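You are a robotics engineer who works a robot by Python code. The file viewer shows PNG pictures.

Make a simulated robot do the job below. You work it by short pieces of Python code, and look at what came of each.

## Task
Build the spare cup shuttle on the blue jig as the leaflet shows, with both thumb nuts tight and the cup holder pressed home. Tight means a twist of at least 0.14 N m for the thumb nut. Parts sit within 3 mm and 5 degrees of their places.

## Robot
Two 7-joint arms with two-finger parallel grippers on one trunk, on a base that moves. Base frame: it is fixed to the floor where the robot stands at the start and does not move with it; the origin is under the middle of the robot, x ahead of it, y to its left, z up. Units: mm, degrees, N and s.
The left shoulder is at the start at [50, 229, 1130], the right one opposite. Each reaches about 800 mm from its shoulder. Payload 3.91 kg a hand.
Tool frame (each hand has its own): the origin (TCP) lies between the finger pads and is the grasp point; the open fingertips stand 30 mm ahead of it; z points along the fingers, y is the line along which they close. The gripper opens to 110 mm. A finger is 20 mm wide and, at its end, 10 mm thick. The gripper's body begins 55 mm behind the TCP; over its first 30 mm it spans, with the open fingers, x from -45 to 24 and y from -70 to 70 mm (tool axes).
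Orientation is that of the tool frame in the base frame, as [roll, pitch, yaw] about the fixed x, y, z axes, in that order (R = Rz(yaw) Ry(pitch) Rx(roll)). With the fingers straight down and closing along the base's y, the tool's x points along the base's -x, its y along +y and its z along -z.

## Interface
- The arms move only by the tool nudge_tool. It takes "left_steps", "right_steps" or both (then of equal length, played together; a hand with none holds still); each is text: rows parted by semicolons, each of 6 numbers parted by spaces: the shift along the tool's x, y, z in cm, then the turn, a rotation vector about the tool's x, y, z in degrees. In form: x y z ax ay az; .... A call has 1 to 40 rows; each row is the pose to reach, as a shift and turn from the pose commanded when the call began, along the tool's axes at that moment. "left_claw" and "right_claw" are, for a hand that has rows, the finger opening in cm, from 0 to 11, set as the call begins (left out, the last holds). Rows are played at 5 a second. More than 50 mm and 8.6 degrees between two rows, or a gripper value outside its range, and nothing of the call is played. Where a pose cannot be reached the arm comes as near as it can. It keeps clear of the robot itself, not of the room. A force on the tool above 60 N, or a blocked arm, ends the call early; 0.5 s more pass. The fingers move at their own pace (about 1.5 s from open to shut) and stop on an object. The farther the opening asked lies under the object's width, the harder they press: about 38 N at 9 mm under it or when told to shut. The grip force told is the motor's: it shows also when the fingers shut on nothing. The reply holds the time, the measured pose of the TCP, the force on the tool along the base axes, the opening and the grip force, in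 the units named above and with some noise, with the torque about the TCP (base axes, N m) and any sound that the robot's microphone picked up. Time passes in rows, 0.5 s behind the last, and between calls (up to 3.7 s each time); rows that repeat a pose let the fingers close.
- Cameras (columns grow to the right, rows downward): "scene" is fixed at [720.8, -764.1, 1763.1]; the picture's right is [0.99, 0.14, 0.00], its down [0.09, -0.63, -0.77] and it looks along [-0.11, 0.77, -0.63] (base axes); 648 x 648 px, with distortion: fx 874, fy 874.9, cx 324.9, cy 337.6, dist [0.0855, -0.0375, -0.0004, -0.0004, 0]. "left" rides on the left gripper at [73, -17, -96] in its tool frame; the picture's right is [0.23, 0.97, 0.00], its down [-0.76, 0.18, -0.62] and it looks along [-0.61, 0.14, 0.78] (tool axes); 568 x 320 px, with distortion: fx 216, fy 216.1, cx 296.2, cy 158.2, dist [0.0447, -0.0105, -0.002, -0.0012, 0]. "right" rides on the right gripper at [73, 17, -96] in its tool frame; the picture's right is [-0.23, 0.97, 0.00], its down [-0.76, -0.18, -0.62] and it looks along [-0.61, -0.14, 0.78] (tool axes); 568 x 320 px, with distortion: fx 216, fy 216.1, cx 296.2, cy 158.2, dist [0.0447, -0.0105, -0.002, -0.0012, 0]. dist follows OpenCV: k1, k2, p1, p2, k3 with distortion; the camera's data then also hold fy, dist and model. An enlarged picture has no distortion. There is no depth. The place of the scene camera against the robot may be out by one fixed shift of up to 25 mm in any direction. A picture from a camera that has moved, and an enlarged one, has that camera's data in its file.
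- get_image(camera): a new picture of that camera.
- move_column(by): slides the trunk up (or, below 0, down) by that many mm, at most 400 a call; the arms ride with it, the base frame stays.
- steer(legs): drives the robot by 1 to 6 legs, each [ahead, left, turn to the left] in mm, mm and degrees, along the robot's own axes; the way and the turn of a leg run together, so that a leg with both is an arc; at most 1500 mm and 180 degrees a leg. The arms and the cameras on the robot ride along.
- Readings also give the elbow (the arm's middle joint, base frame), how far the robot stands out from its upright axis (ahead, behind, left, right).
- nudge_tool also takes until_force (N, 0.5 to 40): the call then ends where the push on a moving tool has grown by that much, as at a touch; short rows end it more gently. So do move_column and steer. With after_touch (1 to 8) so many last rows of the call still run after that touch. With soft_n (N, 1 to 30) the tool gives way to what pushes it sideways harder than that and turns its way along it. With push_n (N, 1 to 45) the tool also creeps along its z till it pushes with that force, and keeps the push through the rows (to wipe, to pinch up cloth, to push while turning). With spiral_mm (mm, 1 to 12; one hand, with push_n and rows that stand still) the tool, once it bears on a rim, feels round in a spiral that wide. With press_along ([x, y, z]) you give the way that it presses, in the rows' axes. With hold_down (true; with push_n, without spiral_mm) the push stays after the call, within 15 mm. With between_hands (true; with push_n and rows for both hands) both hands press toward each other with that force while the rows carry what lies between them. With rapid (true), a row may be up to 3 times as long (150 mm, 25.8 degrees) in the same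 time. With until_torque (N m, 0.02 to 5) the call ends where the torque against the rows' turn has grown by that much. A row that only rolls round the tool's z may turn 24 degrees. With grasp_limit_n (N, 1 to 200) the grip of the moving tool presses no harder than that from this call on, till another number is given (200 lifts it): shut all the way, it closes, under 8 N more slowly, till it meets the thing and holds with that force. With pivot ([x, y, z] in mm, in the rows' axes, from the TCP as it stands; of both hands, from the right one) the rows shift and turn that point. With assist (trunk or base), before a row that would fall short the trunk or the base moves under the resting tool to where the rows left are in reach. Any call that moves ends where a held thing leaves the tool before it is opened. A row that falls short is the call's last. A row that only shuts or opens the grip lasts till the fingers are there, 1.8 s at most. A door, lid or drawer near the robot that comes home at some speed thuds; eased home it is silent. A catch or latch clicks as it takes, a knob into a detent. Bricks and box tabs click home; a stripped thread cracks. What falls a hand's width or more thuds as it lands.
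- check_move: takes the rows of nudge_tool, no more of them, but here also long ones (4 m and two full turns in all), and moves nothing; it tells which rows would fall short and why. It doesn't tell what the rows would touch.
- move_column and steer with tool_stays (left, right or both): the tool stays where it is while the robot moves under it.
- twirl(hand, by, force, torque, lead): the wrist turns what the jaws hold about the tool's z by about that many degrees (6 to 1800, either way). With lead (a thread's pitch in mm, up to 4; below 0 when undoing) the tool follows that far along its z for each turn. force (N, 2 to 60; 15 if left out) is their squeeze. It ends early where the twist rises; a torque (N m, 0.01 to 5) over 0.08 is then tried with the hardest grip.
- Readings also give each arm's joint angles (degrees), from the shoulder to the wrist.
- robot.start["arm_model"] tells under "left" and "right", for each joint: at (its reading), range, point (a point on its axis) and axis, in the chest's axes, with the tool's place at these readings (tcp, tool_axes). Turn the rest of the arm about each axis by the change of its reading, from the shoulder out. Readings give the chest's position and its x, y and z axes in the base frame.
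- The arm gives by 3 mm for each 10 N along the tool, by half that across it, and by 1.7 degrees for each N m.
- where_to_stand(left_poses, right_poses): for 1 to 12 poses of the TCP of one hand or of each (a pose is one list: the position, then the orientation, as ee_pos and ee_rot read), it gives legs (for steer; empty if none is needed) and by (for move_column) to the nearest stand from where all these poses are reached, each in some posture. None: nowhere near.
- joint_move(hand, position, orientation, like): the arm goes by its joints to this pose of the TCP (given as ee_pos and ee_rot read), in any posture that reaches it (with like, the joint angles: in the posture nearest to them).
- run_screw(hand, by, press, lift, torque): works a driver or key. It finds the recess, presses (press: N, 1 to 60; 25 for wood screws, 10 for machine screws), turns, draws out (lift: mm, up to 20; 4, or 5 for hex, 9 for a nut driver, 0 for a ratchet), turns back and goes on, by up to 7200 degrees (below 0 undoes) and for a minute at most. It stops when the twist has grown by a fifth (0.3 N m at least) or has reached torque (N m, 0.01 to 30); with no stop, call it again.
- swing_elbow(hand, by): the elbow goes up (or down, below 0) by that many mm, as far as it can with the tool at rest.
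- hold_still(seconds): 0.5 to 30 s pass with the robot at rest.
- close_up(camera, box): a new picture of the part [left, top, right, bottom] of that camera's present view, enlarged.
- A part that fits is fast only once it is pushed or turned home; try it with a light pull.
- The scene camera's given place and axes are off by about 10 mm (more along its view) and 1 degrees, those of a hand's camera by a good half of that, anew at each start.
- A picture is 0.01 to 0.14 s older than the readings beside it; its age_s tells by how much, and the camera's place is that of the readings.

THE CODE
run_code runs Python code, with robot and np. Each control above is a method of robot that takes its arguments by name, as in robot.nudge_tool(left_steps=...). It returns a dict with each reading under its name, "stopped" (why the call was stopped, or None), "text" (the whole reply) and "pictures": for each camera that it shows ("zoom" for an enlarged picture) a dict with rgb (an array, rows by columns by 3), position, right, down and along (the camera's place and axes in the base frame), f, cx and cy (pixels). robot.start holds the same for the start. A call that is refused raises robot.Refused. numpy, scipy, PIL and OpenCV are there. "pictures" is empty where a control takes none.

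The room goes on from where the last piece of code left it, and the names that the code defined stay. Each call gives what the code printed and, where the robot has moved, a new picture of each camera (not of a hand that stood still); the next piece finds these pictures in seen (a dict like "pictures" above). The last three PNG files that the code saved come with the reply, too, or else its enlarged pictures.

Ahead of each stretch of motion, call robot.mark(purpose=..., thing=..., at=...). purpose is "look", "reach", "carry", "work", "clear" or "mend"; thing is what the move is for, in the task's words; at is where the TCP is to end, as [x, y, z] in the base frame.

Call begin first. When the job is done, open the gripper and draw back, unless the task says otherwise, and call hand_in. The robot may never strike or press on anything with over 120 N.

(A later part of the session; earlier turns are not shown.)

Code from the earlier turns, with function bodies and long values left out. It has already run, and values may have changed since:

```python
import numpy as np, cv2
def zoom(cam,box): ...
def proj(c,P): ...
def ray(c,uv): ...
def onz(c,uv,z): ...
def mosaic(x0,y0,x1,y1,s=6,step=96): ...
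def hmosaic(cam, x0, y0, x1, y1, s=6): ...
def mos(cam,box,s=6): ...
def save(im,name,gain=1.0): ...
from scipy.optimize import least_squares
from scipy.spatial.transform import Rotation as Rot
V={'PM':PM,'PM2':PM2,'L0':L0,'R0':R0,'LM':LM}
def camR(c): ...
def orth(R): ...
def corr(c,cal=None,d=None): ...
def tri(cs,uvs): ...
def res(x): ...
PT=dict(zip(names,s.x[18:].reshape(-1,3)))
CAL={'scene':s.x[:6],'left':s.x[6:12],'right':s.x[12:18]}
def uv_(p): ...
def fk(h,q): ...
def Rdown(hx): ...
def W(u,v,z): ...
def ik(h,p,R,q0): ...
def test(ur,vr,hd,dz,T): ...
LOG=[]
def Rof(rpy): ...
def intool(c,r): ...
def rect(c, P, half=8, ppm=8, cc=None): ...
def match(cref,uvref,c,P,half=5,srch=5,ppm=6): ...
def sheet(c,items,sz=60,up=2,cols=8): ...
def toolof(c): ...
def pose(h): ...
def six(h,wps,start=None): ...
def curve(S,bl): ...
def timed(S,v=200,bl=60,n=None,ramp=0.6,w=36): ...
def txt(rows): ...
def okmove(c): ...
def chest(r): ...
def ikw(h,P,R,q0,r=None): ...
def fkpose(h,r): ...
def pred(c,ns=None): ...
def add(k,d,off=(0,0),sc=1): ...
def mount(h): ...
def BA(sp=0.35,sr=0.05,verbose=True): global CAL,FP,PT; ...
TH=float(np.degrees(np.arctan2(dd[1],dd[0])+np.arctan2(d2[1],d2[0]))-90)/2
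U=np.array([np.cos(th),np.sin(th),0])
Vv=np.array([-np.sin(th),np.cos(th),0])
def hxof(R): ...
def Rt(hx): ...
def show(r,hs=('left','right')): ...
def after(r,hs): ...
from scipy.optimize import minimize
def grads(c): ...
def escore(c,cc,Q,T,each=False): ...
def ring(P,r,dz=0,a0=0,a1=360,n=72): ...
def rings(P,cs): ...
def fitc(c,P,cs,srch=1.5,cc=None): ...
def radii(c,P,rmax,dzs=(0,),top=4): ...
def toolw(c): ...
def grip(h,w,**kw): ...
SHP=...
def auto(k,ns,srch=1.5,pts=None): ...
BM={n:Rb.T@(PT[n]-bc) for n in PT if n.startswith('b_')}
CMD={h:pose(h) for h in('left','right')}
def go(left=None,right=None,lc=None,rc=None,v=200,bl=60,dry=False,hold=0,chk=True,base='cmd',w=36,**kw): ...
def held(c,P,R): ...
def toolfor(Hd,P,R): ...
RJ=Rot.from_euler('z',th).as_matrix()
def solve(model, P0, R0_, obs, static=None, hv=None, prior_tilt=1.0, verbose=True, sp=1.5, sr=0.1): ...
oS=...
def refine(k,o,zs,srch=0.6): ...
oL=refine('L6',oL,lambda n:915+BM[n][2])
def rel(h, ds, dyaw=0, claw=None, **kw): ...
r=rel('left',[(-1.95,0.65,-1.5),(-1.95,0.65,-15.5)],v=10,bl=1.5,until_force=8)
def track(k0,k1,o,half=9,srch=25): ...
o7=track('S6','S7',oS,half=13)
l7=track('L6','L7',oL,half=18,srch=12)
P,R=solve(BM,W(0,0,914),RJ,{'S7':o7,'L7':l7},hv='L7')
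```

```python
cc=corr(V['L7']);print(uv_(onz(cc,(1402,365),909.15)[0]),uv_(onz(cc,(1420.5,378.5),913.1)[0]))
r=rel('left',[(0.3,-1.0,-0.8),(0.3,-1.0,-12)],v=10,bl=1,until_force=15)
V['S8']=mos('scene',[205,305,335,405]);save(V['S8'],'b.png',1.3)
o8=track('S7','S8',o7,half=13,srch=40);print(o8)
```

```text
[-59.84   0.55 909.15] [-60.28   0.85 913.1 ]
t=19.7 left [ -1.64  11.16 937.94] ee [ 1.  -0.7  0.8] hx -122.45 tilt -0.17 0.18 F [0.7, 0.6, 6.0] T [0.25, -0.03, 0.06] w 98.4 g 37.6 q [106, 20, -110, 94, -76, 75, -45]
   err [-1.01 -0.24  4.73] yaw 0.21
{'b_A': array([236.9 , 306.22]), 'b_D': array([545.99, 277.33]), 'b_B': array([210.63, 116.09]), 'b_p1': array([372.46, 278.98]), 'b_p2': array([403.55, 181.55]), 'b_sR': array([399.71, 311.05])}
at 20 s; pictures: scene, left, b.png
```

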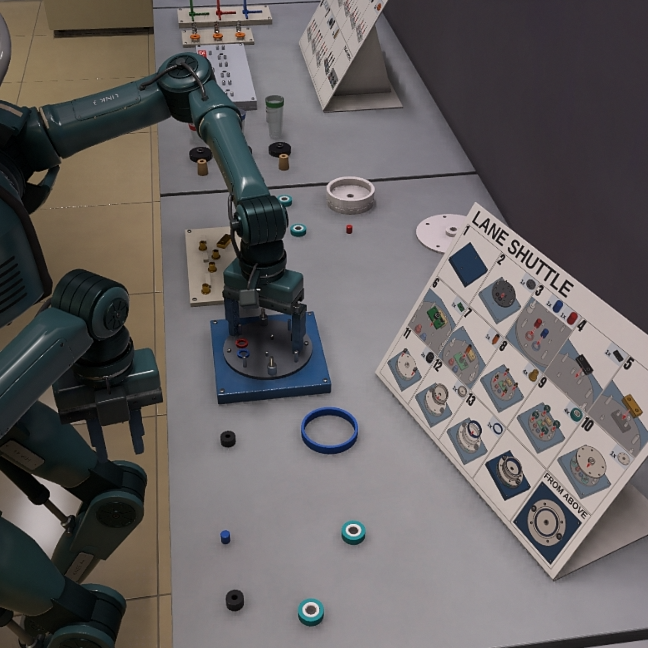

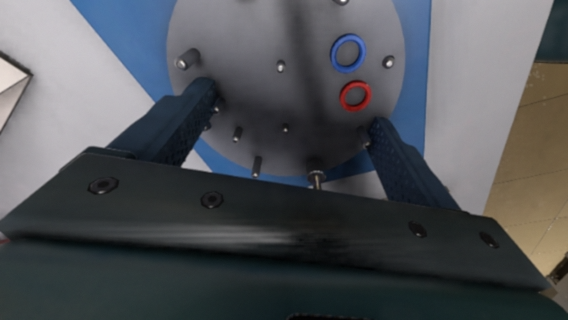

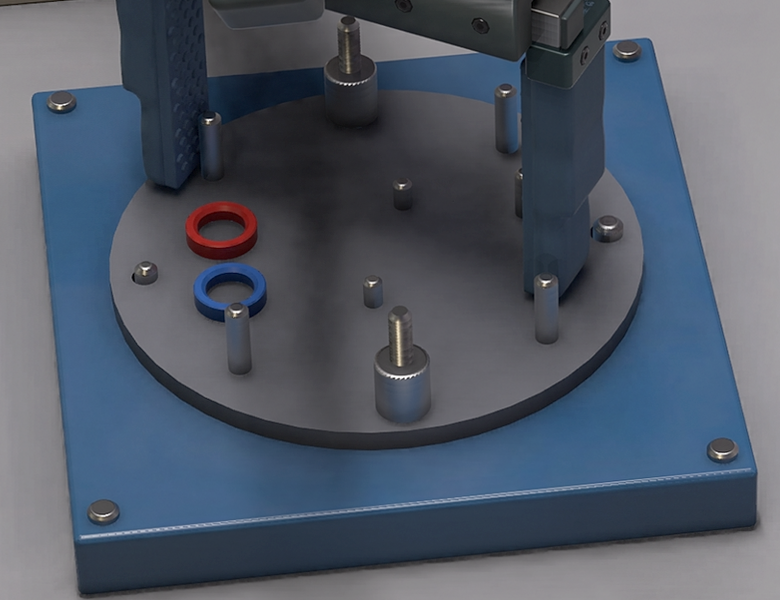

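```python
def clear(h,w,up=35,thing='',relieve=1.0,n=2,d=(0,0)):
    p,R=CMD[h];robot.mark(purpose='clear',thing=thing,at=(p+[0,0,up]).round(0).tolist())
    S=six(h,[p+[0,0,up]+d[0]*U+d[1]*Vv],CMD[h]);S0=six(h,[p+[0,0,relieve]],CMD[h])[1]
    rows=np.vstack([S0*(i+1)/n for i in range(n)]+[S0+timed(S-np.array([0*S0,S0]),v=110,ramp=0.5)])
    r=robot.nudge_tool(**{h+'_steps':txt(rows),h+'_claw':w/10});show(r,[h]);CMD[h]=(p+R@S[-1,:3],R);return r
r=clear('left',110,up=45,thing='base plate',relieve=2.5)
V['L9']=mos('left',[150,0,440,200]);V['S9']=mos('scene',[205,305,335,405])
BM=dict(b_A=(-39,-39,19.4),b_B=(-39,39,19.4),b_C=(39,39,19.4),b_D=(39,-39,19.4),b_sL=(0,60,30.3),b_sR=(0,-60,30.3),b_w1=(40,-11,13.6),b_w2=(40,11,13.6),b_p1=(-3,-19,7.3),b_p2=(9,19.1,7.3),b_red=(-39.1,12.6,4.3),b_blue=(-39.1,-12.6,4.3))
BM={n:np.array(v,float) for n,v in BM.items()}
for n in BM: PT['c'+n[1:]]=W(0,0,904.8)+RJ@BM[n];SHP['c'+n[1:]]=SHP[n]
def vis(c,ns,cc=None,m=14):
    cc=cc or corr(c);out=[]
    for n in ns:
        u=proj(cc,PT[n])[0]
        if (PT[n]-cc['position'])@cc['along']>20 and m<u[0]<c['rgb'].shape[1]-m and m<u[1]<c['rgb'].shape[0]-m and c['rgb'][max(int(u[1])-m,0),int(u[0])].max()>0: out.append(n)
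    return out
def hidden(c,P,w):
    # is P behind the fingers or the gripper's body in this hand view?
    p,R=toolw(c);o=R.T@(corr(c)['position']-p);q=R.T@(P-p)
    Q=o+np.linspace(0,1,120)[:,None]*(q-o);ay=np.abs(Q[:,1])-w/2
    f=(np.abs(Q[:,0])<12.5)&(Q[:,2]<31)&(Q[:,2]>-60)&(ay>-1.5)&(ay<np.where(Q[:,2]>8,13,18))
    b=(Q[:,2]<-53)&(Q[:,0]<25.5)
    return bool((f|b).any())
def locate(k,ns,w,srch=4.5,verbose=True):
    c=V[k];c.pop('d',None);ns=[n for n in vis(c,ns) if not hidden(c,PT[n],w)];cc=corr(c)
    L=[rings(PT[n],[x+(0,360,24) for x in SHP[n]]) for n in ns];Q=np.vstack([l[0] for l in L]);T=np.vstack([l[1] for l in L])
    g=np.arange(-srch,srch+.01,0.25);D=np.array([a*U+b*Vv for a in g for b in g])
    s=escore(c,cc,(Q[None]+D[:,None]).reshape(-1,3),np.tile(T,(len(D),1)),True).reshape(len(D),-1).mean(1);x=np.r_[-D[s.argmax()],0,0,0]
    for sr_ in (1.05,0.45):
        c['d']=x;cc=corr(c);ob={}
        for n in ns:
            P,s=fitc(c,PT[n],SHP[n],sr_,cc)
            if s>0.4: ob[n]=proj(cc,P)[0]
        def res(x,det=False):
            e=(proj(corr(c,CAL,x),np.array([PT[n] for n in ob]))-np.array(list(ob.values())))
            if det: return e
            e=e.ravel();return np.r_[x[:3]/1.5,x[3:]/0.08,e/(1+e*e/2)**0.45]
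        x=least_squares(res,x).x
    c['d']=x;c['ob']=ob;e=np.linalg.norm(res(x,True),axis=1)
    if verbose: print(k,'d(uvz)',np.array([x[:3]@U,x[:3]@Vv,x[2]]),x[3:],{n:round(float(a),1) for n,a in zip(ob,e)})
    return x
BASEF=[n for n in PT if n.startswith('c_')]+['JPn','JPf','J1','J2','J3','J4']
locate('L9',BASEF,110)
oS9={n:proj(corr(V['S9']),fitc(V['S9'],PT[n],SHP[n],0.9)[0])[0] for n in BASEF}
print({n:(oS9[n]-proj(corr(V['S9']),PT[n])[0]).round(1).tolist() for n in oS9})
save(np.vstack([sheet(V['L9'],[(n,proj(corr(V['L9']),PT[n])[0]) for n in V['L9']['ob']],sz=50,cols=9),sheet(V['S9'],[(n,proj(corr(V['S9']),PT[n])[0]) for n in BASEF],sz=25,up=4,cols=9)]),'a.png')
```

```text
t=21.5 left [ -3.24  11.66 980.46] ee [ 1.4 -1.   1.1] hx -122.57 tilt -0.15 0.10 F [0.5, 0.4, 0.5] T [0.01, -0.01, 0.0] w 110.4 g 0.0 q [109, 20, -107, 94, -72, 79, -45]
L9 d(uvz) [ 0.52 -0.35 -1.44] [ 0.01  0.   -0.04] {'c_B': 1.5, 'c_C': 0.6, 'c_D': 2.0, 'c_sL': 1.2, 'c_w1': 0.3, 'c_w2': 0.1, 'c_p1': 3.6, 'c_p2': 2.1, 'c_red': 2.3, 'c_blue': 0.4, 'JPn': 6.7, 'JPf': 3.8}
{'c_A': [-0.8, 1.8], 'c_B': [-2.6, 1.5], 'c_C': [-2.7, 0.7], 'c_D': [-2.0, 1.5], 'c_sL': [-3.1, -3.6], 'c_sR': [-5.8, -2.2], 'c_w1': [-2.6, 0.8], 'c_w2': [-3.1, 0.6], 'c_p1': [-2.3, 0.2], 'c_p2': [-2.7, 0.5], 'c_red': [-2.5, -2.9], 'c_blue': [-1.9, -3.7], 'JPn': [0.2, 1.3], 'JPf': [0.6, -2.6], 'J1': [-0.5, -2.9], 'J2': [3.0, -1.9], 'J3': [-0.2, -3.8], 'J4': [0.3, -2.8]}
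at 22 s; pictures: scene, left, a.png
```

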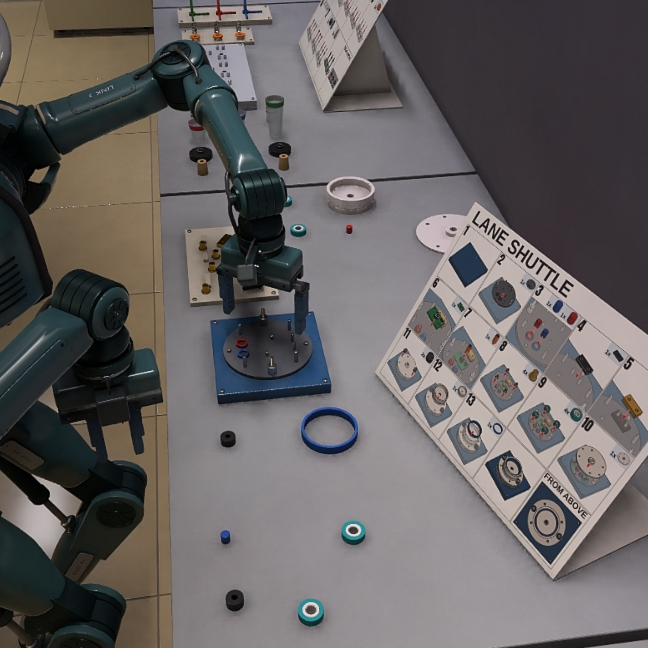

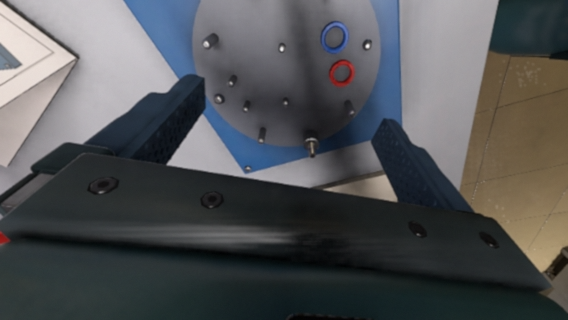

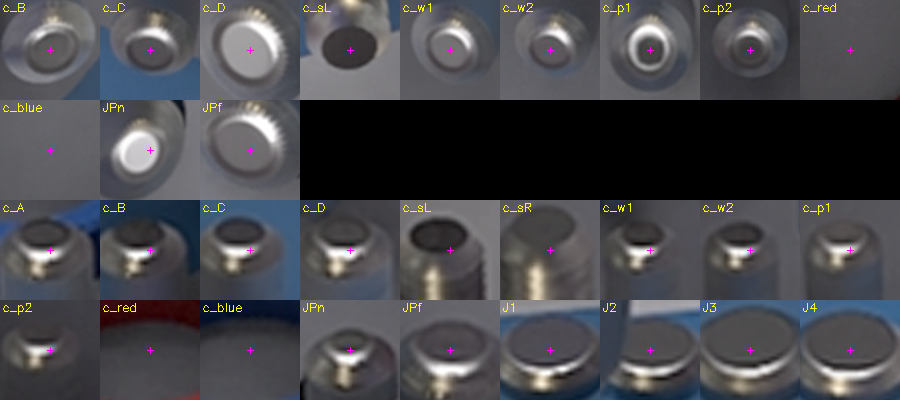

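```python
SOFF=np.array([-2.2,-4.2])
def smos(k,box=(205,305,335,405)):
    c=mos('scene',list(box));c['cx']+=SOFF[0];c['cy']+=SOFF[1];V[k]=c;return c
V['S9']['cx']+=SOFF[0];V['S9']['cy']+=SOFF[1]
BASEF=[n for n in PT if n.startswith('c_')]
SHP.update(magB=[(5.95,-0.4),(4.9,0.3)],magR=[(5.95,-0.4),(4.9,0.3)])
TZ=881.0
def hmos(k,h,box=None):
    V[k]=mos(h,box or ([190,20,400,170] if h=='left' else [190,20,400,170]));return V[k]
mb=uv_(PT['magB']);mr=uv_(PT['magR']);print(mb,mr)
robot.mark(purpose='reach',thing='blue and red magnets',at=W(mb[0],mb[1],917).round(0).tolist())
r=go(left=[(W(30,90,1000),-112),(W(mr[0]-8,mr[1]-12,985),-90),(W(mr[0],mr[1],942),-90)],right=[(W(mb[0]-5,mb[1],985),90),(W(mb[0],mb[1],942),90)],lc=26,rc=26,v=190)
def look(k,h,n,srch=5):
    c=hmos(k,h);P,s=fitc(c,PT[n],SHP[n],srch);p,R=toolof(c);print(k,n,'seen at',uv_(P),'score %.2f'%s,'vs model',uv_(P)-uv_(PT[n]),'vs tool',uv_(P)-uv_(p));return P
def crop(c,P,half=(150,150),marks=(),cs=(),sc=1.0,gain=1.3):
    cc=corr(c);u=proj(cc,P)[0];x0,y0=int(u[0]-half[0]),int(u[1]-half[1])
    M=np.array([[sc,0,-x0*sc],[0,sc,-y0*sc]]);t=cv2.warpAffine(c['rgb'],M,(int(2*half[0]*sc),int(2*half[1]*sc)),flags=cv2.INTER_CUBIC if sc>=1 else cv2.INTER_AREA)
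    t=np.ascontiguousarray((255*(t/255.)**(1/gain)).astype(np.uint8))
    for Q in marks: cv2.drawMarker(t,tuple(np.round((proj(cc,Q)[0]-[x0,y0])*sc).astype(int).tolist()),(255,0,255),cv2.MARKER_CROSS,7,1)
    for Q,rr in cs:
        for q_ in (proj(cc,ring(Q,rr,n=24)[0])-[x0,y0])*sc: cv2.circle(t,tuple(np.round(q_).astype(int).tolist()),1,(255,255,0),-1)
    return t
def hs(*ims):
    H=max(i.shape[0] for i in ims);return np.hstack([np.pad(i,((0,H-i.shape[0]),(0,4),(0,0))) for i in ims])
PB=look('R10','right','magB');PR=look('L10','left','magR')
save(hs(crop(V['R10'],PB,(220,170),cs=[(PB-[0,0,.4],5.95)]),crop(V['L10'],PR,(220,170),cs=[(PR-[0,0,.4],5.95)])),'a.png')
```

```text
[ -90.84 -337.33  893.22] [191.45 346.   893.2 ]
t=24.8 left [190.59 346.95 944.31] ee [-0.7 -2.2  1.5] hx -89.95 tilt 0.07 -0.06 F [0.1, -0.2, 0.5] T [0.05, -0.01, -0.04] w 26.4 g 0.0 q [100, 39, -114, 46, -72, 83, -78]
t=24.8 right [ -90.32 -336.61  940.72] ee [-0.1 -0.7  0.4] hx 90.13 tilt 0.01 0.06 F [0.3, 0.2, 0.3] T [-0.01, -0.02, 0.05] w 25.5 g 0.0 q [105, 65, -109, 111, -86, 83, -54]
   err [-0.86  0.96  2.31] yaw 0.05
   err [ 0.51  0.72 -1.28] yaw 0.13
R10 magB seen at [ -89.53 -337.28  893.22] score 0.74 vs model [1.31 0.04 0.  ] vs tool [  0.79  -0.68 -47.49]
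L10 magR seen at [193.63 346.42 893.2 ] score 0.85 vs model [2.18 0.42 0.  ] vs tool [  3.04  -0.54 -51.11]
at 25 s; pictures: scene, right, left, a.png
```

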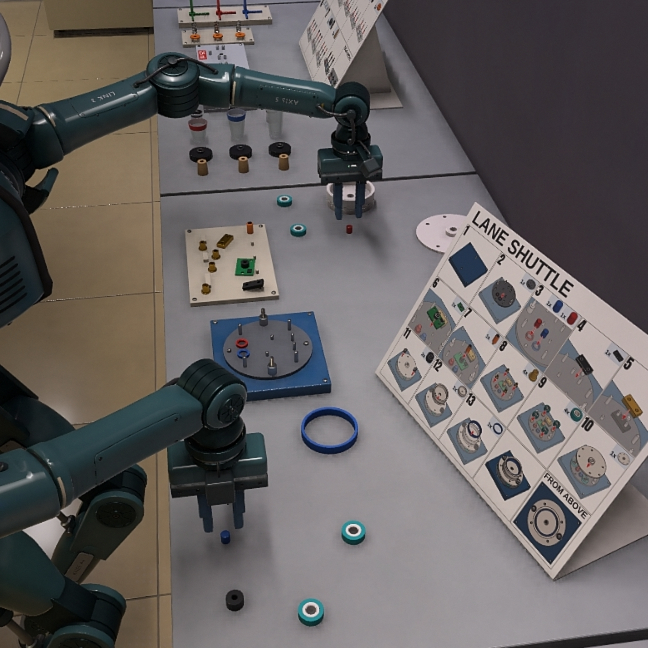

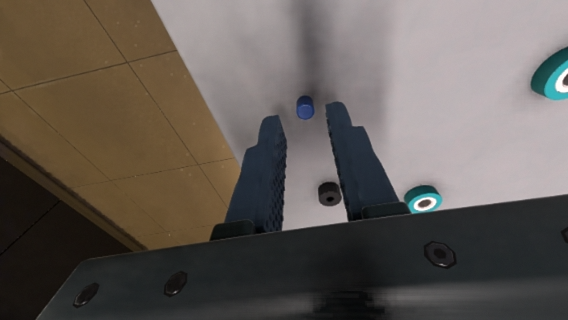

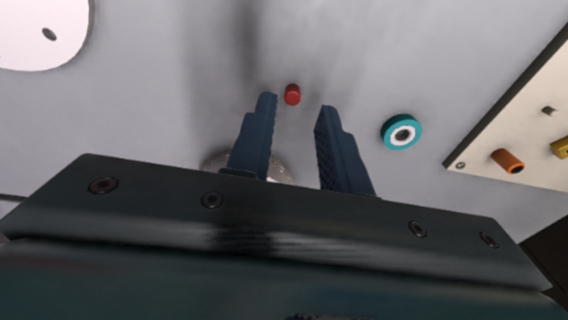

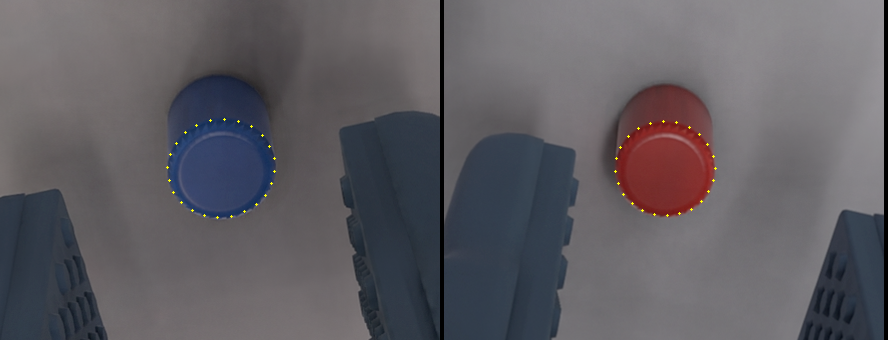

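```python
def zact(h):
    r=[x for x in LOG if h+'_ee_pos' in x][-1];return (pose(h)[0][2]+r[h+'_ee_pos'][2])/2
def down_wp(h,P,zt,hx=None):
    # way from the hover to the grasp, from the part's place as the hand camera saw it
    p,R=pose(h);pc,Rc=CMD[h];d=np.array([P[0]-p[0],P[1]-p[1],0]);dz=zt-zact(h)
    R2=Rc if hx is None else Rot.from_euler('z',hx-hxof(R),degrees=True).as_matrix()@Rc
    return [(pc+d+[0,0,dz*0.4],R2),(pc+d+[0,0,dz],R2)]
r=go(left=down_wp('left',PR,917),right=down_wp('right',PB,917),v=60,bl=10)
r=robot.nudge_tool(left_steps='0 0 0 0 0 0',right_steps='0 0 0 0 0 0',left_claw=0.55,right_claw=0.55);show(r)
def carry(h,P,hx,zc,thing,at=None,v=190,via=None,**kw):
    p,R=CMD[h];robot.mark(purpose='carry',thing=thing,at=np.round(P if at is None else at).tolist())
    R2=Rt(hx) if np.isscalar(hx) else hx
    wp=[(np.array([p[0],p[1],zc]),R)]+(via or [])+[(np.array([P[0],P[1],zc]),R2),(P,R2)]
    return go(**{h:wp},v=v,bl=28,**kw)
PBg=look('R11','right','magB',7);PRg=look('L11','left','magR',7)
HB=held(V['R11'],PBg,np.eye(3))[0];HR=held(V['L11'],PRg,np.eye(3))[0];print(HB,HR)
def tcpfor(Hp,P,hx): return P-Rt(hx)@Hp
Pt=tcpfor(HB,PT['c_blue']+[0,0,12.2+4],90)
r=carry('right',Pt,90,990,'blue magnet',at=Pt-[0,0,8])
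hmos('R12','right',[150,0,470,190]);smos('S12');locate('R12',BASEF,12)
p,R=toolw(V['R12']);Pm=p+R@HB;Pm,s=fitc(V['R12'],Pm,SHP['magB'],1.5);print(uv_(Pm),s)
save(hs(crop(V['R12'],Pm-[0,0,8],(260,230),marks=[PT['c_blue']],cs=[(Pm-[0,0,.4],5.95)]),crop(V['S12'],Pm-[0,0,8],(110,115),marks=[PT['c_blue'],PT['c_A'],Pm],sc=2)),'a.png')
```

```text
t=26.3 left [192.53 343.64 917.44] ee [ 1.2 -0.3  0.8] hx -89.89 tilt 0.13 -0.09 F [-1.1, -0.3, 0.2] T [0.0, -0.05, -0.02] w 26.4 g 0.2 q [97, 38, -114, 44, -72, 80, -78]
t=26.3 right [ -90.47 -339.72  918.3 ] ee [ 0.8  0.4 -0.2] hx 89.96 tilt -0.08 0.10 F [0.6, 0.8, -0.3] T [0.01, 0.03, 0.0] w 25.5 g 0.1 q [102, 65, -110, 111, -88, 80, -54]
   err [-1.96 -1.82  3.5 ] yaw 0.11
   err [-0.42 -1.72  0.21] yaw -0.04
t=27.1 left [192.46 343.77 917.24] ee [ 1.2 -0.3  0.8] hx -89.89 tilt 0.13 -0.09 F [1.0, -0.2, 0.9] T [-0.01, 0.04, -0.01] w 10.9 g 22.7 q [97, 38, -114, 44, -72, 80, -78]
t=27.1 right [ -90.38 -339.75  918.2 ] ee [ 0.8  0.4 -0.2] hx 89.96 tilt -0.08 0.10 F [-0.1, -0.4, -0.1] T [-0.05, 0.03, 0.01] w 10.9 g 21.9 q [102, 65, -110, 111, -88, 80, -54]
R11 magB seen at [ -90.51 -338.28  893.22] score 0.60 vs model [ 0.32 -0.95  0.  ] vs tool [ -0.13   1.47 -24.98]
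L11 magR seen at [192.73 344.42 893.2 ] score 0.55 vs model [ 1.28 -1.58  0.  ] vs tool [  0.27   0.65 -24.05]
[ 1.43 -0.1  24.98] [-0.69 -0.21 24.05]
t=30.5 right [-39.36 -13.1  949.89] ee [-0.8 -1.1 -1.5] hx 90.04 tilt -0.02 0.17 F [0.6, 0.6, -0.4] T [-0.01, -0.02, 0.02] w 10.9 g 21.9 q [101, 11, -102, 93, -79, 80, -18]
   err [-0.36  0.93 -0.39] yaw 0.04
R12 d(uvz) [-0.81 -0.29 -2.15] [ 0.02 -0.05 -0.16] {'c_A': 1.4, 'c_B': 0.7, 'c_D': 0.3, 'c_w1': 0.7, 'c_w2': 0.7, 'c_p1': 3.4, 'c_p2': 0.5, 'c_red': 1.4}
[-40.36 -11.9  922.75] 0.6318214861751217
Traceback (most recent call last):
  File "code32", line 23, in <module>
    save(hs(crop(V['R12'],Pm-[0,0,8],(260,230),marks=[PT['c_blue']],cs=[(Pm-[0,0,.4],5.95)]),crop(V['S12'],Pm-[0,0,8],(110,115),marks=[PT['c_blue'],PT['c_A'],Pm],sc=2)),'a.png')
                                                                                             ~~~~^^^^^^^^^^^^^^^^^^^^^^^^^^^^^^^^^^^^^^^^^^^^^^^^^^^^^^^^^^^^^^^^^^^^^^
  File "code31", line 18, in crop
    M=np.array([[sc,0,-x0*sc],[0,sc,-y0*sc]]);t=cv2.warpAffine(c['rgb'],M,(int(2*half[0]*sc),int(2*half[1]*sc)),flags=cv2.INTER_CUBIC if sc>=1 else cv2.INTER_AREA)
                                                ~~~~~~~~~~~~~~^^^^^^^^^^^^^^^^^^^^^^^^^^^^^^^^^^^^^^^^^^^^^^^^^^^^^^^^^^^^^^^^^^^^^^^^^^^^^^^^^^^^^^^^^^^^^^^^^^^^^
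cv2.error: OpenCV(4.12.0) /io/opencv/modules/imgproc/src/imgwarp.cpp:2729: error: (-215:Assertion failed) (M0.type() == CV_32F || M0.type() == CV_64F) && M0.rows == 2 && M0.cols == 3 in function 'warpAffine'
at 31 s; pictures: scene, right, left, 496_zoom.png, 497_zoom.png, 498_zoom.png
```

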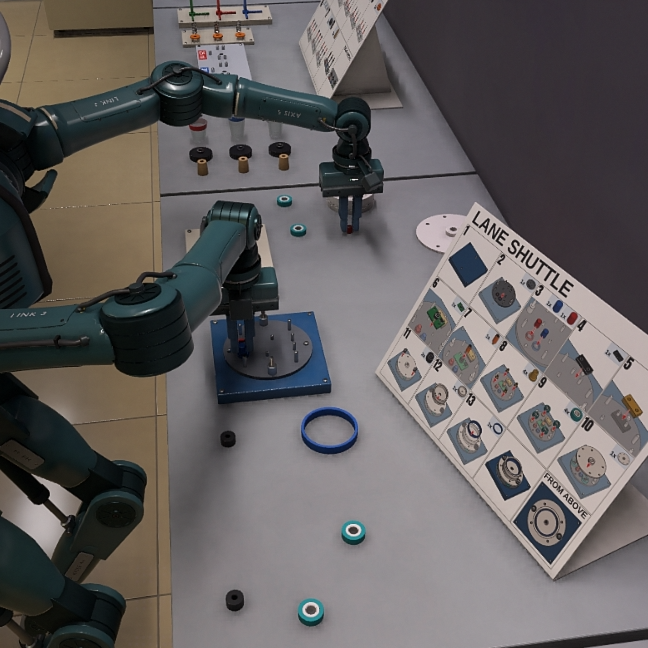

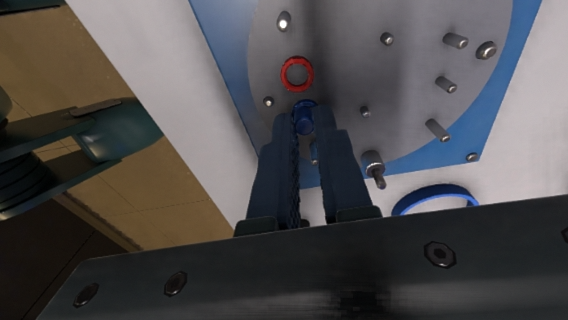

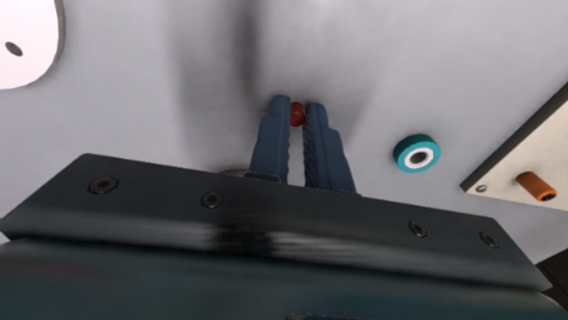

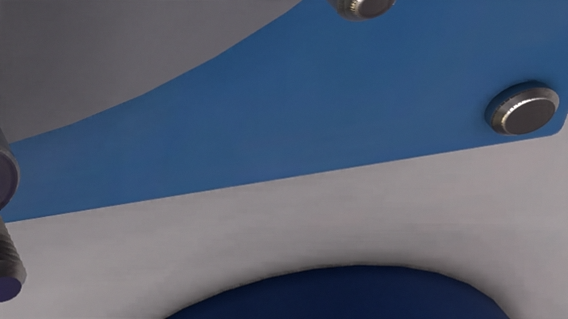

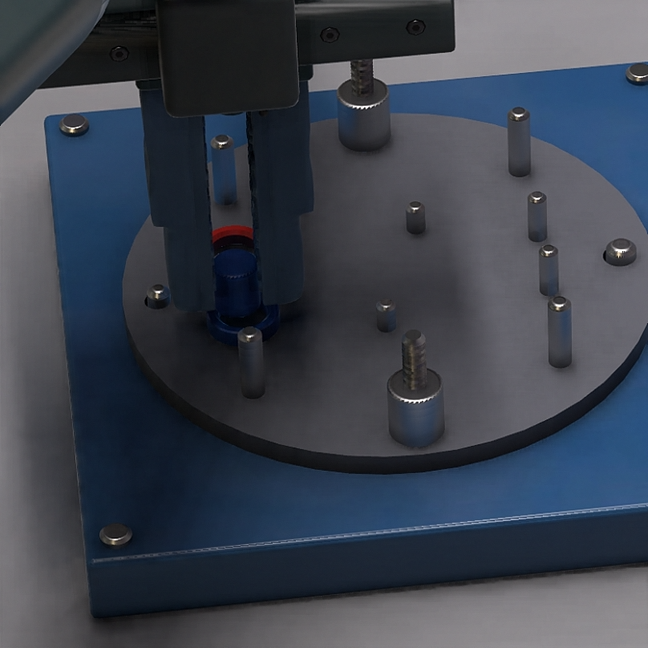

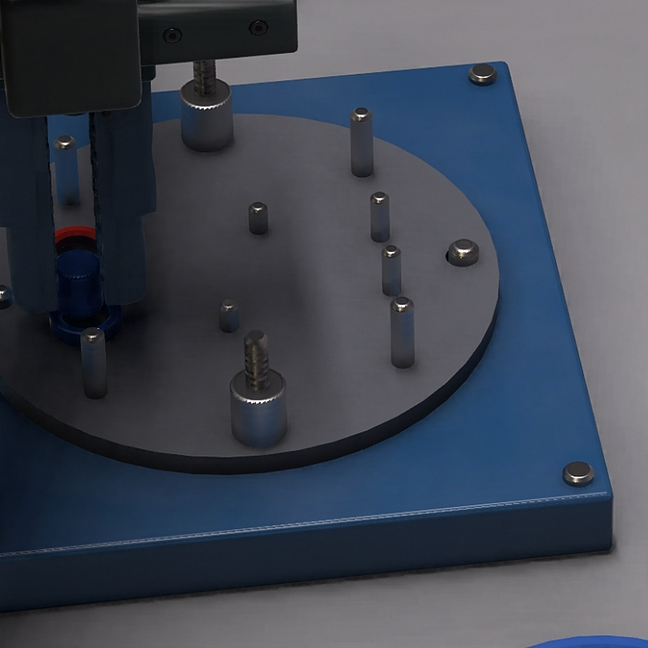

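```python
def crop(c,P,half=(150,150),marks=(),cs=(),sc=1.0,gain=1.3):
    cc=corr(c);u=proj(cc,P)[0];x0,y0=int(u[0]-half[0]),int(u[1]-half[1])
    M=np.array([[sc,0,-x0*sc],[0,sc,-y0*sc]],float);src=c['rgb'] if sc>=1 else cv2.GaussianBlur(c['rgb'],(0,0),0.4/sc)
    t=cv2.warpAffine(src,M,(int(2*half[0]*sc),int(2*half[1]*sc)),flags=cv2.INTER_CUBIC)
    t=np.ascontiguousarray((255*(t/255.)**(1/gain)).astype(np.uint8))
    for Q in marks: cv2.drawMarker(t,tuple(np.round((proj(cc,Q)[0]-[x0,y0])*sc).astype(int).tolist()),(255,0,255),cv2.MARKER_CROSS,7,1)
    for Q,rr in cs:
        for q_ in (proj(cc,ring(Q,rr,n=24)[0])-[x0,y0])*sc: cv2.circle(t,tuple(np.round(q_).astype(int).tolist()),1,(255,255,0),-1)
    return t
def stereo(kh,ks,P,cs,css=None,dz=3.0):
    # slide the point along the hand camera's ray and take the best fit in the scene picture
    ch=corr(V[kh]);csn=corr(V[ks]);d=P-ch['position'];d=d/-d[2];out=[]
    for t in np.arange(-dz,dz+.01,0.1):
        Q,T=rings(P+t*d,css or cs);out.append((max(escore(V[ks],csn,Q+a*U,T) for a in (-0.25,0,0.25)),t))
    s,t=max(out);print('stereo: slide %.1f score %.2f ->'%(-t,s),uv_(P+t*d));return P+t*d
Pm2=stereo('R12','S12',Pm,[(5.95,-0.4),(4.9,0.3),(5.95,-11.5,180,360)])
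save(hs(crop(V['R12'],Pm-[0,0,8],(200,200),marks=[PT['c_blue']],cs=[(Pm-[0,0,.4],5.95),(PT['c_blue'],9.1)],gain=1.6),crop(V['S12'],Pm-[0,0,8],(70,67),marks=[PT['c_A']],cs=[(Pm2-[0,0,.4],5.95),(PT['c_blue'],9.1)],sc=3,gain=2)),'a.png')
print(uv_(PT['c_blue']))
```

```text
stereo: slide 1.0 score 0.44 -> [-40.27 -11.32 923.75]
[-39.1 -12.6 909.1]
at 31 s; pictures: a.png
```

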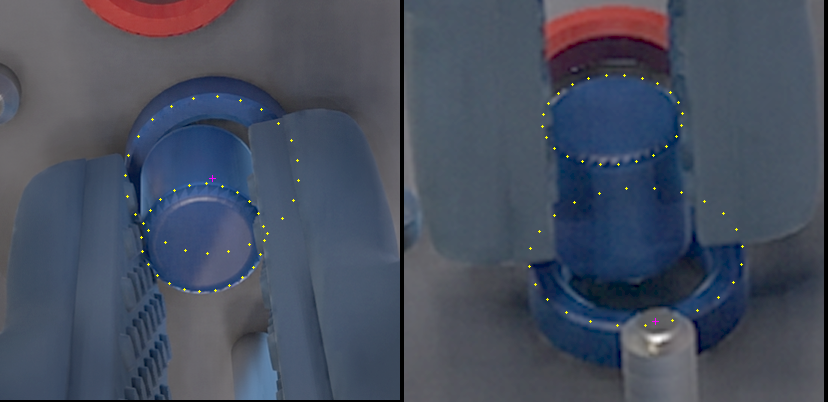

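```python
def insert(h,du,dv,depth,dyaw=0,over=2.0,f=10,v=12,first=-0.5,**kw):
    return rel(h,[(du,dv,first),(du,dv,-depth-over)],dyaw=dyaw,v=v,bl=1,until_force=f,**kw)
r=insert('right',1.17,-1.28,6.8)
hmos('R13','right',[150,0,470,190]);smos('S13');locate('R13',BASEF,12)
Pe=PT['c_blue']+[0,0,12.2-4.3];Pm,s=fitc(V['R13'],Pe,SHP['magB'],2.5);Pm2=stereo('R13','S13',Pm,[(5.95,-0.4),(4.9,0.3)],dz=5);print('seat',uv_(Pe))
save(hs(crop(V['R13'],Pm2-[0,0,5],(170,170),cs=[(Pm2-[0,0,.4],5.95)],gain=1.6),crop(V['S13'],Pm2-[0,0,5],(70,57),cs=[(Pm2-[0,0,.4],5.95)],sc=3,gain=2)),'a.png')
```

```text
t=32.3 right [-39.25 -14.72 944.77] ee [ 1.3  0.1 -1.9] hx 89.95 tilt 0.13 -0.00 F [-0.1, -0.3, 7.3] T [-0.03, -0.01, -0.01] w 10.9 g 21.6 q [101, 11, -102, 93, -80, 79, -18]
   err [-1.42  0.58  3.29] yaw -0.05
R13 d(uvz) [ 0.23  0.04 -1.01] [-0.01 -0.01 -0.03] {'c_A': 6.0, 'c_B': 6.8, 'c_D': 0.8, 'c_w1': 7.0, 'c_w2': 6.2, 'c_p1': 8.1, 'c_p2': 6.5, 'c_red': 13.3}
stereo: slide 1.7 score 0.60 -> [-39.2  -13.59 918.7 ]
seat [-39.1 -12.6 917. ]
at 32 s; pictures: scene, right, a.png
```

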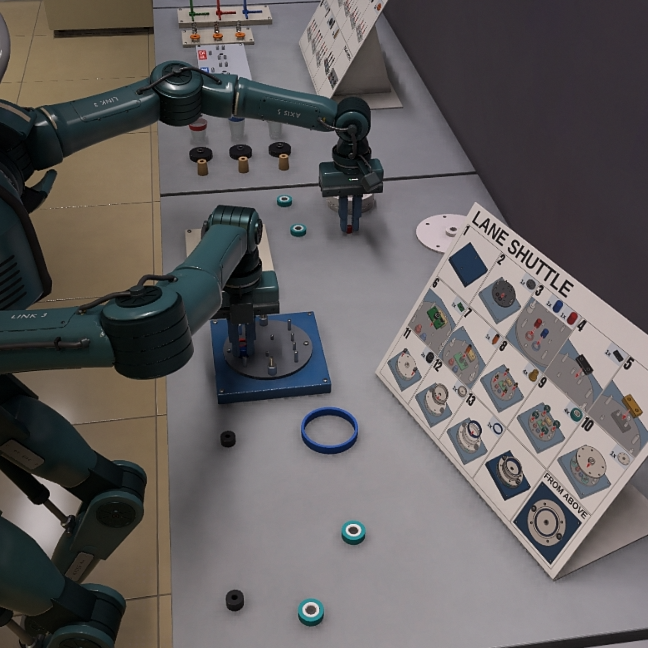

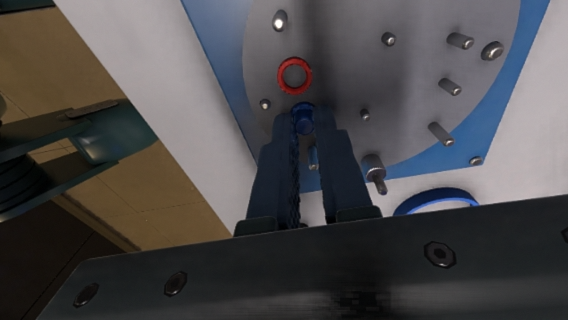

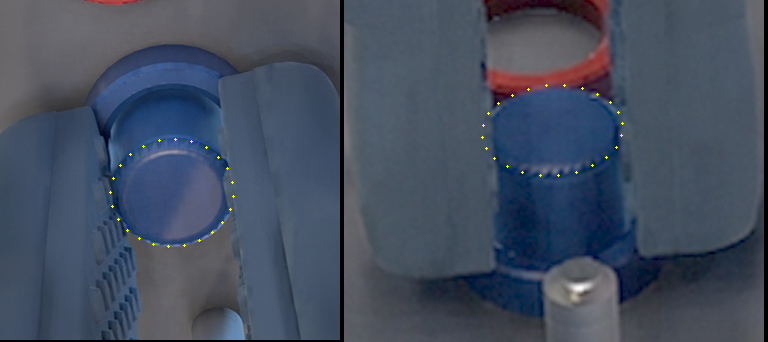

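```python
def locate(k,ns,w,srch=4.0,verbose=True):
    c=V[k];c.pop('d',None);ns=[n for n in vis(c,ns) if not hidden(c,PT[n],w)];cc=corr(c)
    L=[rings(PT[n],[x+(0,360,16) for x in SHP[n]]) for n in ns];Q=np.vstack([l[0] for l in L]);T=np.vstack([l[1] for l in L])
    g=np.arange(-srch,srch+.01,0.25);ax=Q.mean(0)-cc['position'];ax=ax/-ax[2]
    D=np.array([a*U+b*Vv+z*ax for a in g for b in g for z in np.arange(-4,4.1,1.0)])
    s=np.concatenate([escore(c,cc,(Q[None]+Dk[:,None]).reshape(-1,3),np.tile(T,(len(Dk),1)),True).reshape(len(Dk),-1).mean(1) for Dk in np.array_split(D,8)])
    best=None
    for i in np.argsort(-s)[:6]:
        f=lambda x:-escore(c,corr(c,CAL,x),Q,T)+0.002*np.sum((x[3:]/0.1)**2)
        x0=np.r_[-D[i],0,0,0];o=minimize(f,x0,method='Nelder-Mead',options=dict(maxfev=250,initial_simplex=x0+np.vstack([np.zeros(6),np.diag([.15,.15,.3,.05,.05,.1])])))
        if best is None or o.fun<best.fun: best=o
    x=best.x;c['d']=x;cc=corr(c);ob={}
    for n in ns:
        P,s=fitc(c,PT[n],SHP[n],0.45,cc)
        if s>0.4: ob[n]=proj(cc,P)[0]
    def res(x,det=False):
        e=(proj(corr(c,CAL,x),np.array([PT[n] for n in ob]))-np.array(list(ob.values())))
        if det: return e
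        e=e.ravel();return np.r_[x[:3]/2,x[3:]/0.1,e/(1+e*e/2)**0.45]
    x=least_squares(res,x).x;c['d']=x;c['ob']=ob;e=np.linalg.norm(res(x,True),axis=1)
    if verbose: print(k,'d(uvz)',np.array([x[:3]@U,x[:3]@Vv,x[2]]),x[3:],'s %.2f'%-best.fun,{n:round(float(a),1) for n,a in zip(ob,e)})
    return x
for k,w in (('L9',110),('R12',12),('R13',12)): locate(k,BASEF,w)
Pm,s=fitc(V['R13'],Pe,SHP['magB'],2.5);Pm2=stereo('R13','S13',Pm,[(5.95,-0.4),(4.9,0.3)],dz=5)
def height(c,P,r,dzs,a0,a1):
    cc=corr(c);S=[escore(c,cc,*ring(P,r,dz,a0,a1)) for dz in dzs];i=int(np.argmax(S));return round(float(dzs[i]),2),round(float(S[i]),2)
print('magnet height',height(V['R10'],PB,5.95,np.arange(-16,-8,.1),30,150),height(V['L10'],PR,5.95,np.arange(-16,-8,.1),210,330))
print('ring floor',[ (n,height(V['S9'],PT[n],9.3,np.arange(-6,-2,.1),200,340)) for n in('c_red','c_blue')])
print('plate thickness',height(V['S9'],W(0,0,904.8),69,np.arange(-8,-2,.1),220,320),height(V['S9'],W(0,0,904.8),69,np.arange(-2,2,.1),220,320))
```

```text
L9 d(uvz) [ 0.55 -0.38 -1.46] [ 0.01  0.02 -0.03] s 0.79 {'c_B': 1.6, 'c_C': 0.5, 'c_D': 2.0, 'c_sL': 1.4, 'c_w1': 0.2, 'c_w2': 0.2, 'c_p1': 4.1, 'c_p2': 1.9, 'c_red': 2.5, 'c_blue': 0.4}
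R12 d(uvz) [-0.82 -0.29 -2.14] [ 0.02 -0.05 -0.17] s 0.69 {'c_A': 1.4, 'c_B': 0.7, 'c_D': 0.2, 'c_w1': 0.5, 'c_w2': 0.5, 'c_p1': 3.2, 'c_p2': 0.5, 'c_red': 0.2}
R13 d(uvz) [ 0.11  0.07 -2.87] [ 0.06 -0.02 -0.09] s 0.67 {'c_A': 1.7, 'c_B': 0.3, 'c_D': 0.4, 'c_w1': 0.4, 'c_w2': 0.8, 'c_p1': 3.3, 'c_p2': 4.2, 'c_red': 0.5}
stereo: slide 0.8 score 0.61 -> [-39.14 -12.59 917.8 ]
magnet height (-12.5, 0.79) (-12.3, 0.99)
ring floor [('c_red', (-4.7, 1.26)), ('c_blue', (-4.6, 0.85))]
plate thickness (-6.7, 1.19) (-0.7, 1.35)
at 32 s; pictures: none, as the robot has not moved
```

```python
PT['c_p1']=tri([corr(V[k]) for k in('L9','R12','R13')],[V[k]['ob']['c_p1'] for k in('L9','R12','R13')]);print(uv_(PT['c_p1']))
ZO=np.array([0,0,1.7]);PLZ=904.3
r=clear('right',17,up=45,thing='blue magnet',relieve=2)
Pt=tcpfor(HR,PT['c_red']+ZO+[0,0,13.3+3],-90);r2=uv_(PT['rol2']);p,R=CMD['left']
robot.mark(purpose='carry',thing='red magnet',at=(Pt-[0,0,8]).round(0).tolist())
r=go(left=[(np.r_[p[:2],990],R),(np.r_[Pt[:2],990],-90),(Pt,-90)],right=[(W(r2[0],r2[1]+15,992),90),(W(r2[0],r2[1],942),90)],rc=46,v=190,bl=28)
def hover(k,h,w,Hp,cs,css=None,names=None,dz=3):
    hmos(k,h,[130,0,470,190]);smos('S'+k);locate(k,names or BASEF,w)
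    p,R=toolw(V[k]);Pm,s=fitc(V[k],p+R@Hp,cs,1.5);print('held',uv_(Pm),'score %.2f'%s,'vs expected',uv_(Pm)-uv_(p+R@Hp))
    return stereo(k,'S'+k,Pm,cs,css,dz)
Pm=hover('L14','left',12,HR,SHP['magR'],[(5.95,-0.4),(4.9,0.3),(5.95,-12.4,180,360)]);print('offset',uv_(PT['c_red'])-uv_(Pm))
save(hs(crop(V['L14'],Pm-[0,0,8],(180,180),cs=[(Pm-[0,0,.4],5.95),(PT['c_red'],9.1)],gain=1.6),crop(V['SL14'],Pm-[0,0,10],(70,60),cs=[(Pm-[0,0,.4],5.95),(PT['c_red'],9.1)],sc=3,gain=2)),'a.png')
```

```text
[ -2.83 -19.27 911.9 ]
t=34.7 right [-37.56 -15.69 986.88] ee [-1.7  0.2 -0.5] hx 89.91 tilt 0.06 0.08 F [-0.1, 0.0, -0.3] T [-0.01, -0.02, 0.02] w 16.7 g 0.0 q [104, 11, -99, 92, -76, 84, -19]
t=38.6 left [-40.7   13.42 953.94] ee [ 0.9 -0.6  1.3] hx -90.00 tilt 0.14 -0.17 F [0.6, 0.1, 0.6] T [0.02, 0.01, -0.01] w 10.9 g 23.0 q [110, 21, -111, 103, -74, 73, -6]
t=38.6 right [  -2.02 -458.84  941.65] ee [ 0.5  1.3 -1.1] hx 89.99 tilt -0.05 0.12 F [0.0, -0.4, -0.3] T [0.02, -0.01, 0.0] w 45.6 g 0.1 q [100, 57, -106, 74, -83, 84, -82]
   err [-1.38  1.5   2.79] yaw 0.00
   err [-1.32 -0.93 -0.35] yaw -0.01
L14 d(uvz) [ 0.03  0.12 -1.47] [-0.02  0.04 -0.1 ] s 0.70 {'c_A': 0.3, 'c_C': 0.5, 'c_w1': 0.6, 'c_w2': 0.2, 'c_p1': 3.1, 'c_p2': 3.0, 'c_blue': 1.7}
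held [-40.6   14.6  928.43] score 0.52 vs expected [-0.22  0.43  0.  ]
stereo: slide -1.8 score 0.63 -> [-40.84  15.58 926.63]
offset [  1.74  -2.98 -17.53]
at 39 s; pictures: scene, right, left, a.png
```

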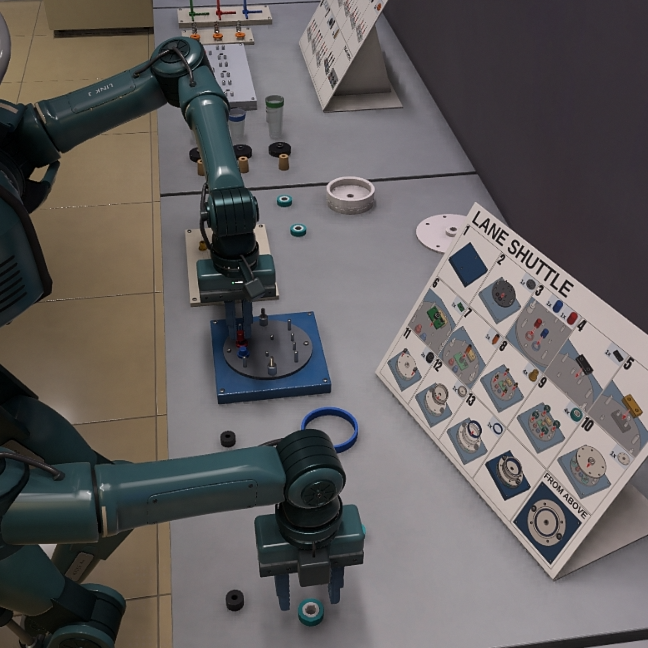

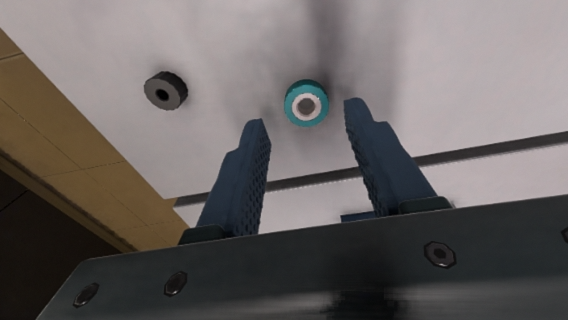

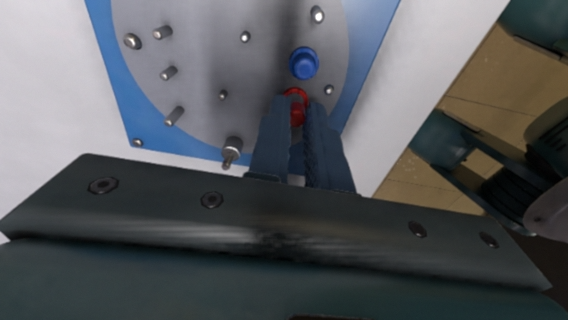

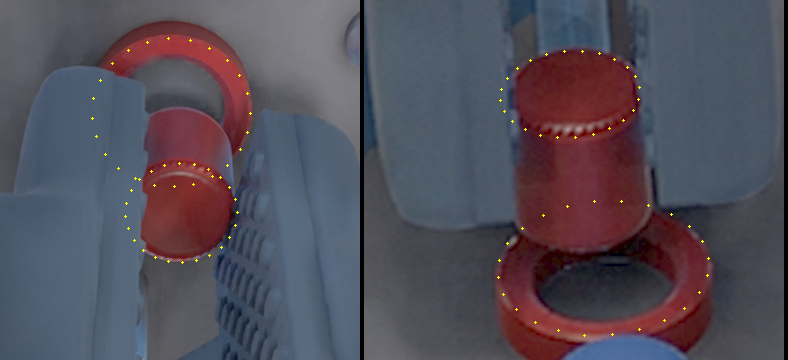

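```python
r=insert('left',1.65,-2.8,9.2,first=-1.5)
def seated(k,h,w,Pe,cs,css=None,names=None):
    hmos(k,h,[130,0,470,190]);smos('S'+k);locate(k,names or BASEF,w)
    Pm,s=fitc(V[k],Pe,cs,3);Pm=stereo(k,'S'+k,Pm,cs,css,5);print('off the seat by',uv_(Pm)-uv_(Pe));return Pm
Pm=seated('L15','left',12,PT['c_red']+[0,0,8.7],SHP['magR'])
save(hs(crop(V['L15'],Pm-[0,0,5],(150,130),cs=[(Pm-[0,0,.4],5.95)],gain=1.6),crop(V['SL15'],Pm-[0,0,7],(70,50),cs=[(Pm-[0,0,.4],5.95)],sc=2.6,gain=2)),'a.png')
```

```text
STOPPED: stopped in row 8 (left hand): the force on the tool changed by as much as was asked; the commanded pose now lies on the row's line, as far along as the tool got
stopped in row 8 (left hand): the force on the tool changed by as much as was asked; the commanded pose now lies on the row's line, as far along as the tool got
t=40.6 left [-39.88   9.49 947.77] ee [ 0.8 -1.3  2.4] hx -89.89 tilt 0.35 -0.26 F [-0.9, 0.1, 0.5] T [-0.02, -0.01, -0.01] w 10.9 g 23.1 q [110, 20, -112, 102, -74, 72, -5]
   err [-2.22  0.37  7.82] yaw 0.11
L15 d(uvz) [ 0.79 -0.5  -0.03] [-0.    0.02 -0.03] s 0.68 {'c_A': 4.7, 'c_C': 0.7, 'c_w1': 0.8, 'c_w2': 0.3, 'c_p1': 1.3, 'c_p2': 3.0, 'c_blue': 3.2}
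stereo: slide 5.0 score 0.62 -> [-39.47  10.46 922.8 ]
off the seat by [-0.37 -2.14  5.  ]
at 41 s; pictures: scene, left, a.png
```

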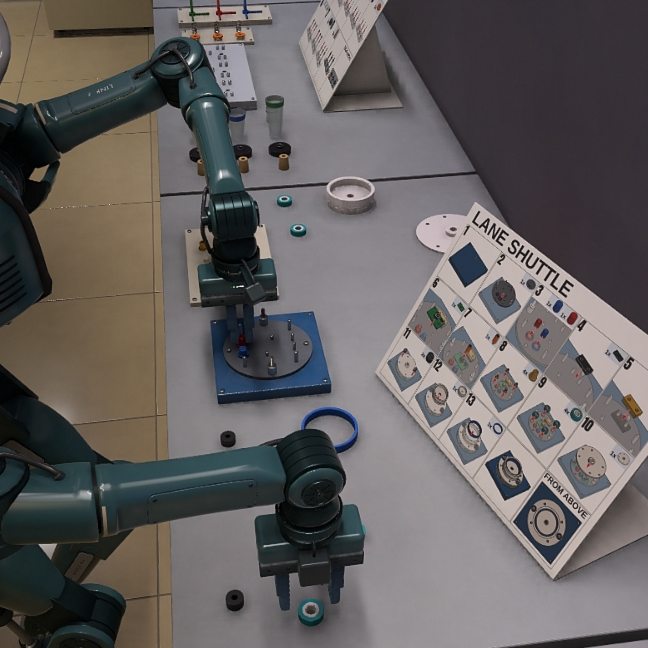

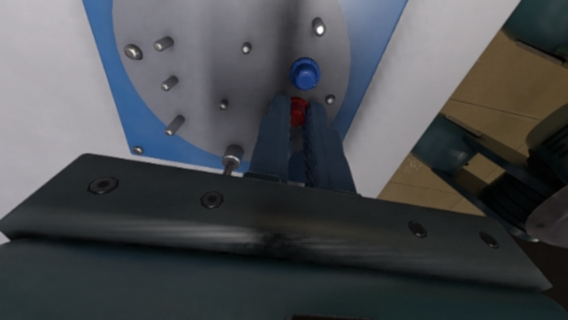

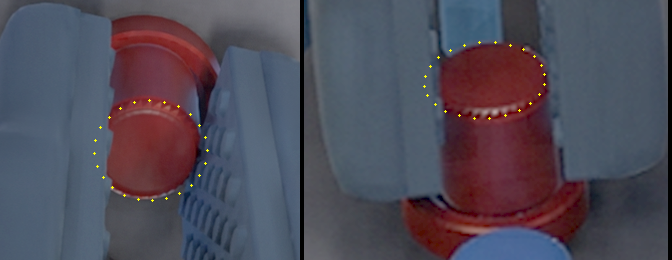

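```python
robot.mark(purpose='mend',thing='red magnet',at=W(-39,12,943).round(0).tolist())
r=insert('left',0.3,1.8,4.6,first=0.2,v=9)
def toolv(k): return uv_(toolw(V[k])[0])
Pm=seated('L16','left',12,PT['c_red']+[0,0,8.7],SHP['magR']);print(toolv('L14'),toolv('L15'),toolv('L16'))
save(hs(crop(V['L16'],Pm-[0,0,5],(150,130),cs=[(Pm-[0,0,.4],5.95)],gain=1.6),crop(V['SL16'],Pm-[0,0,7],(70,50),cs=[(Pm-[0,0,.4],5.95)],sc=2.6,gain=2)),'a.png')
```

```text
t=42.5 left [-38.37  11.72 942.37] ee [-0.2 -0.9  1.4] hx -89.81 tilt -0.18 -0.06 F [-2.5, 0.8, 4.7] T [0.01, 0.08, 0.0] w 10.9 g 22.5 q [109, 20, -112, 102, -74, 72, -6]
   err [1.22 0.44 1.2 ] yaw 0.08
L16 d(uvz) [-0.73 -1.21  0.34] [-0.01  0.03 -0.04] s 0.68 {'c_A': 6.4, 'c_C': 1.4, 'c_w1': 1.4, 'c_w2': 0.2, 'c_p1': 0.6, 'c_p2': 3.0, 'c_blue': 4.7}
stereo: slide 0.7 score 0.64 -> [-38.92  11.35 918.5 ]
off the seat by [ 0.18 -1.25  0.7 ]
[-40.63  13.56 952.47] [-39.09   9.   947.75] [-39.1   10.53 942.72]
at 43 s; pictures: scene, left, a.png
```

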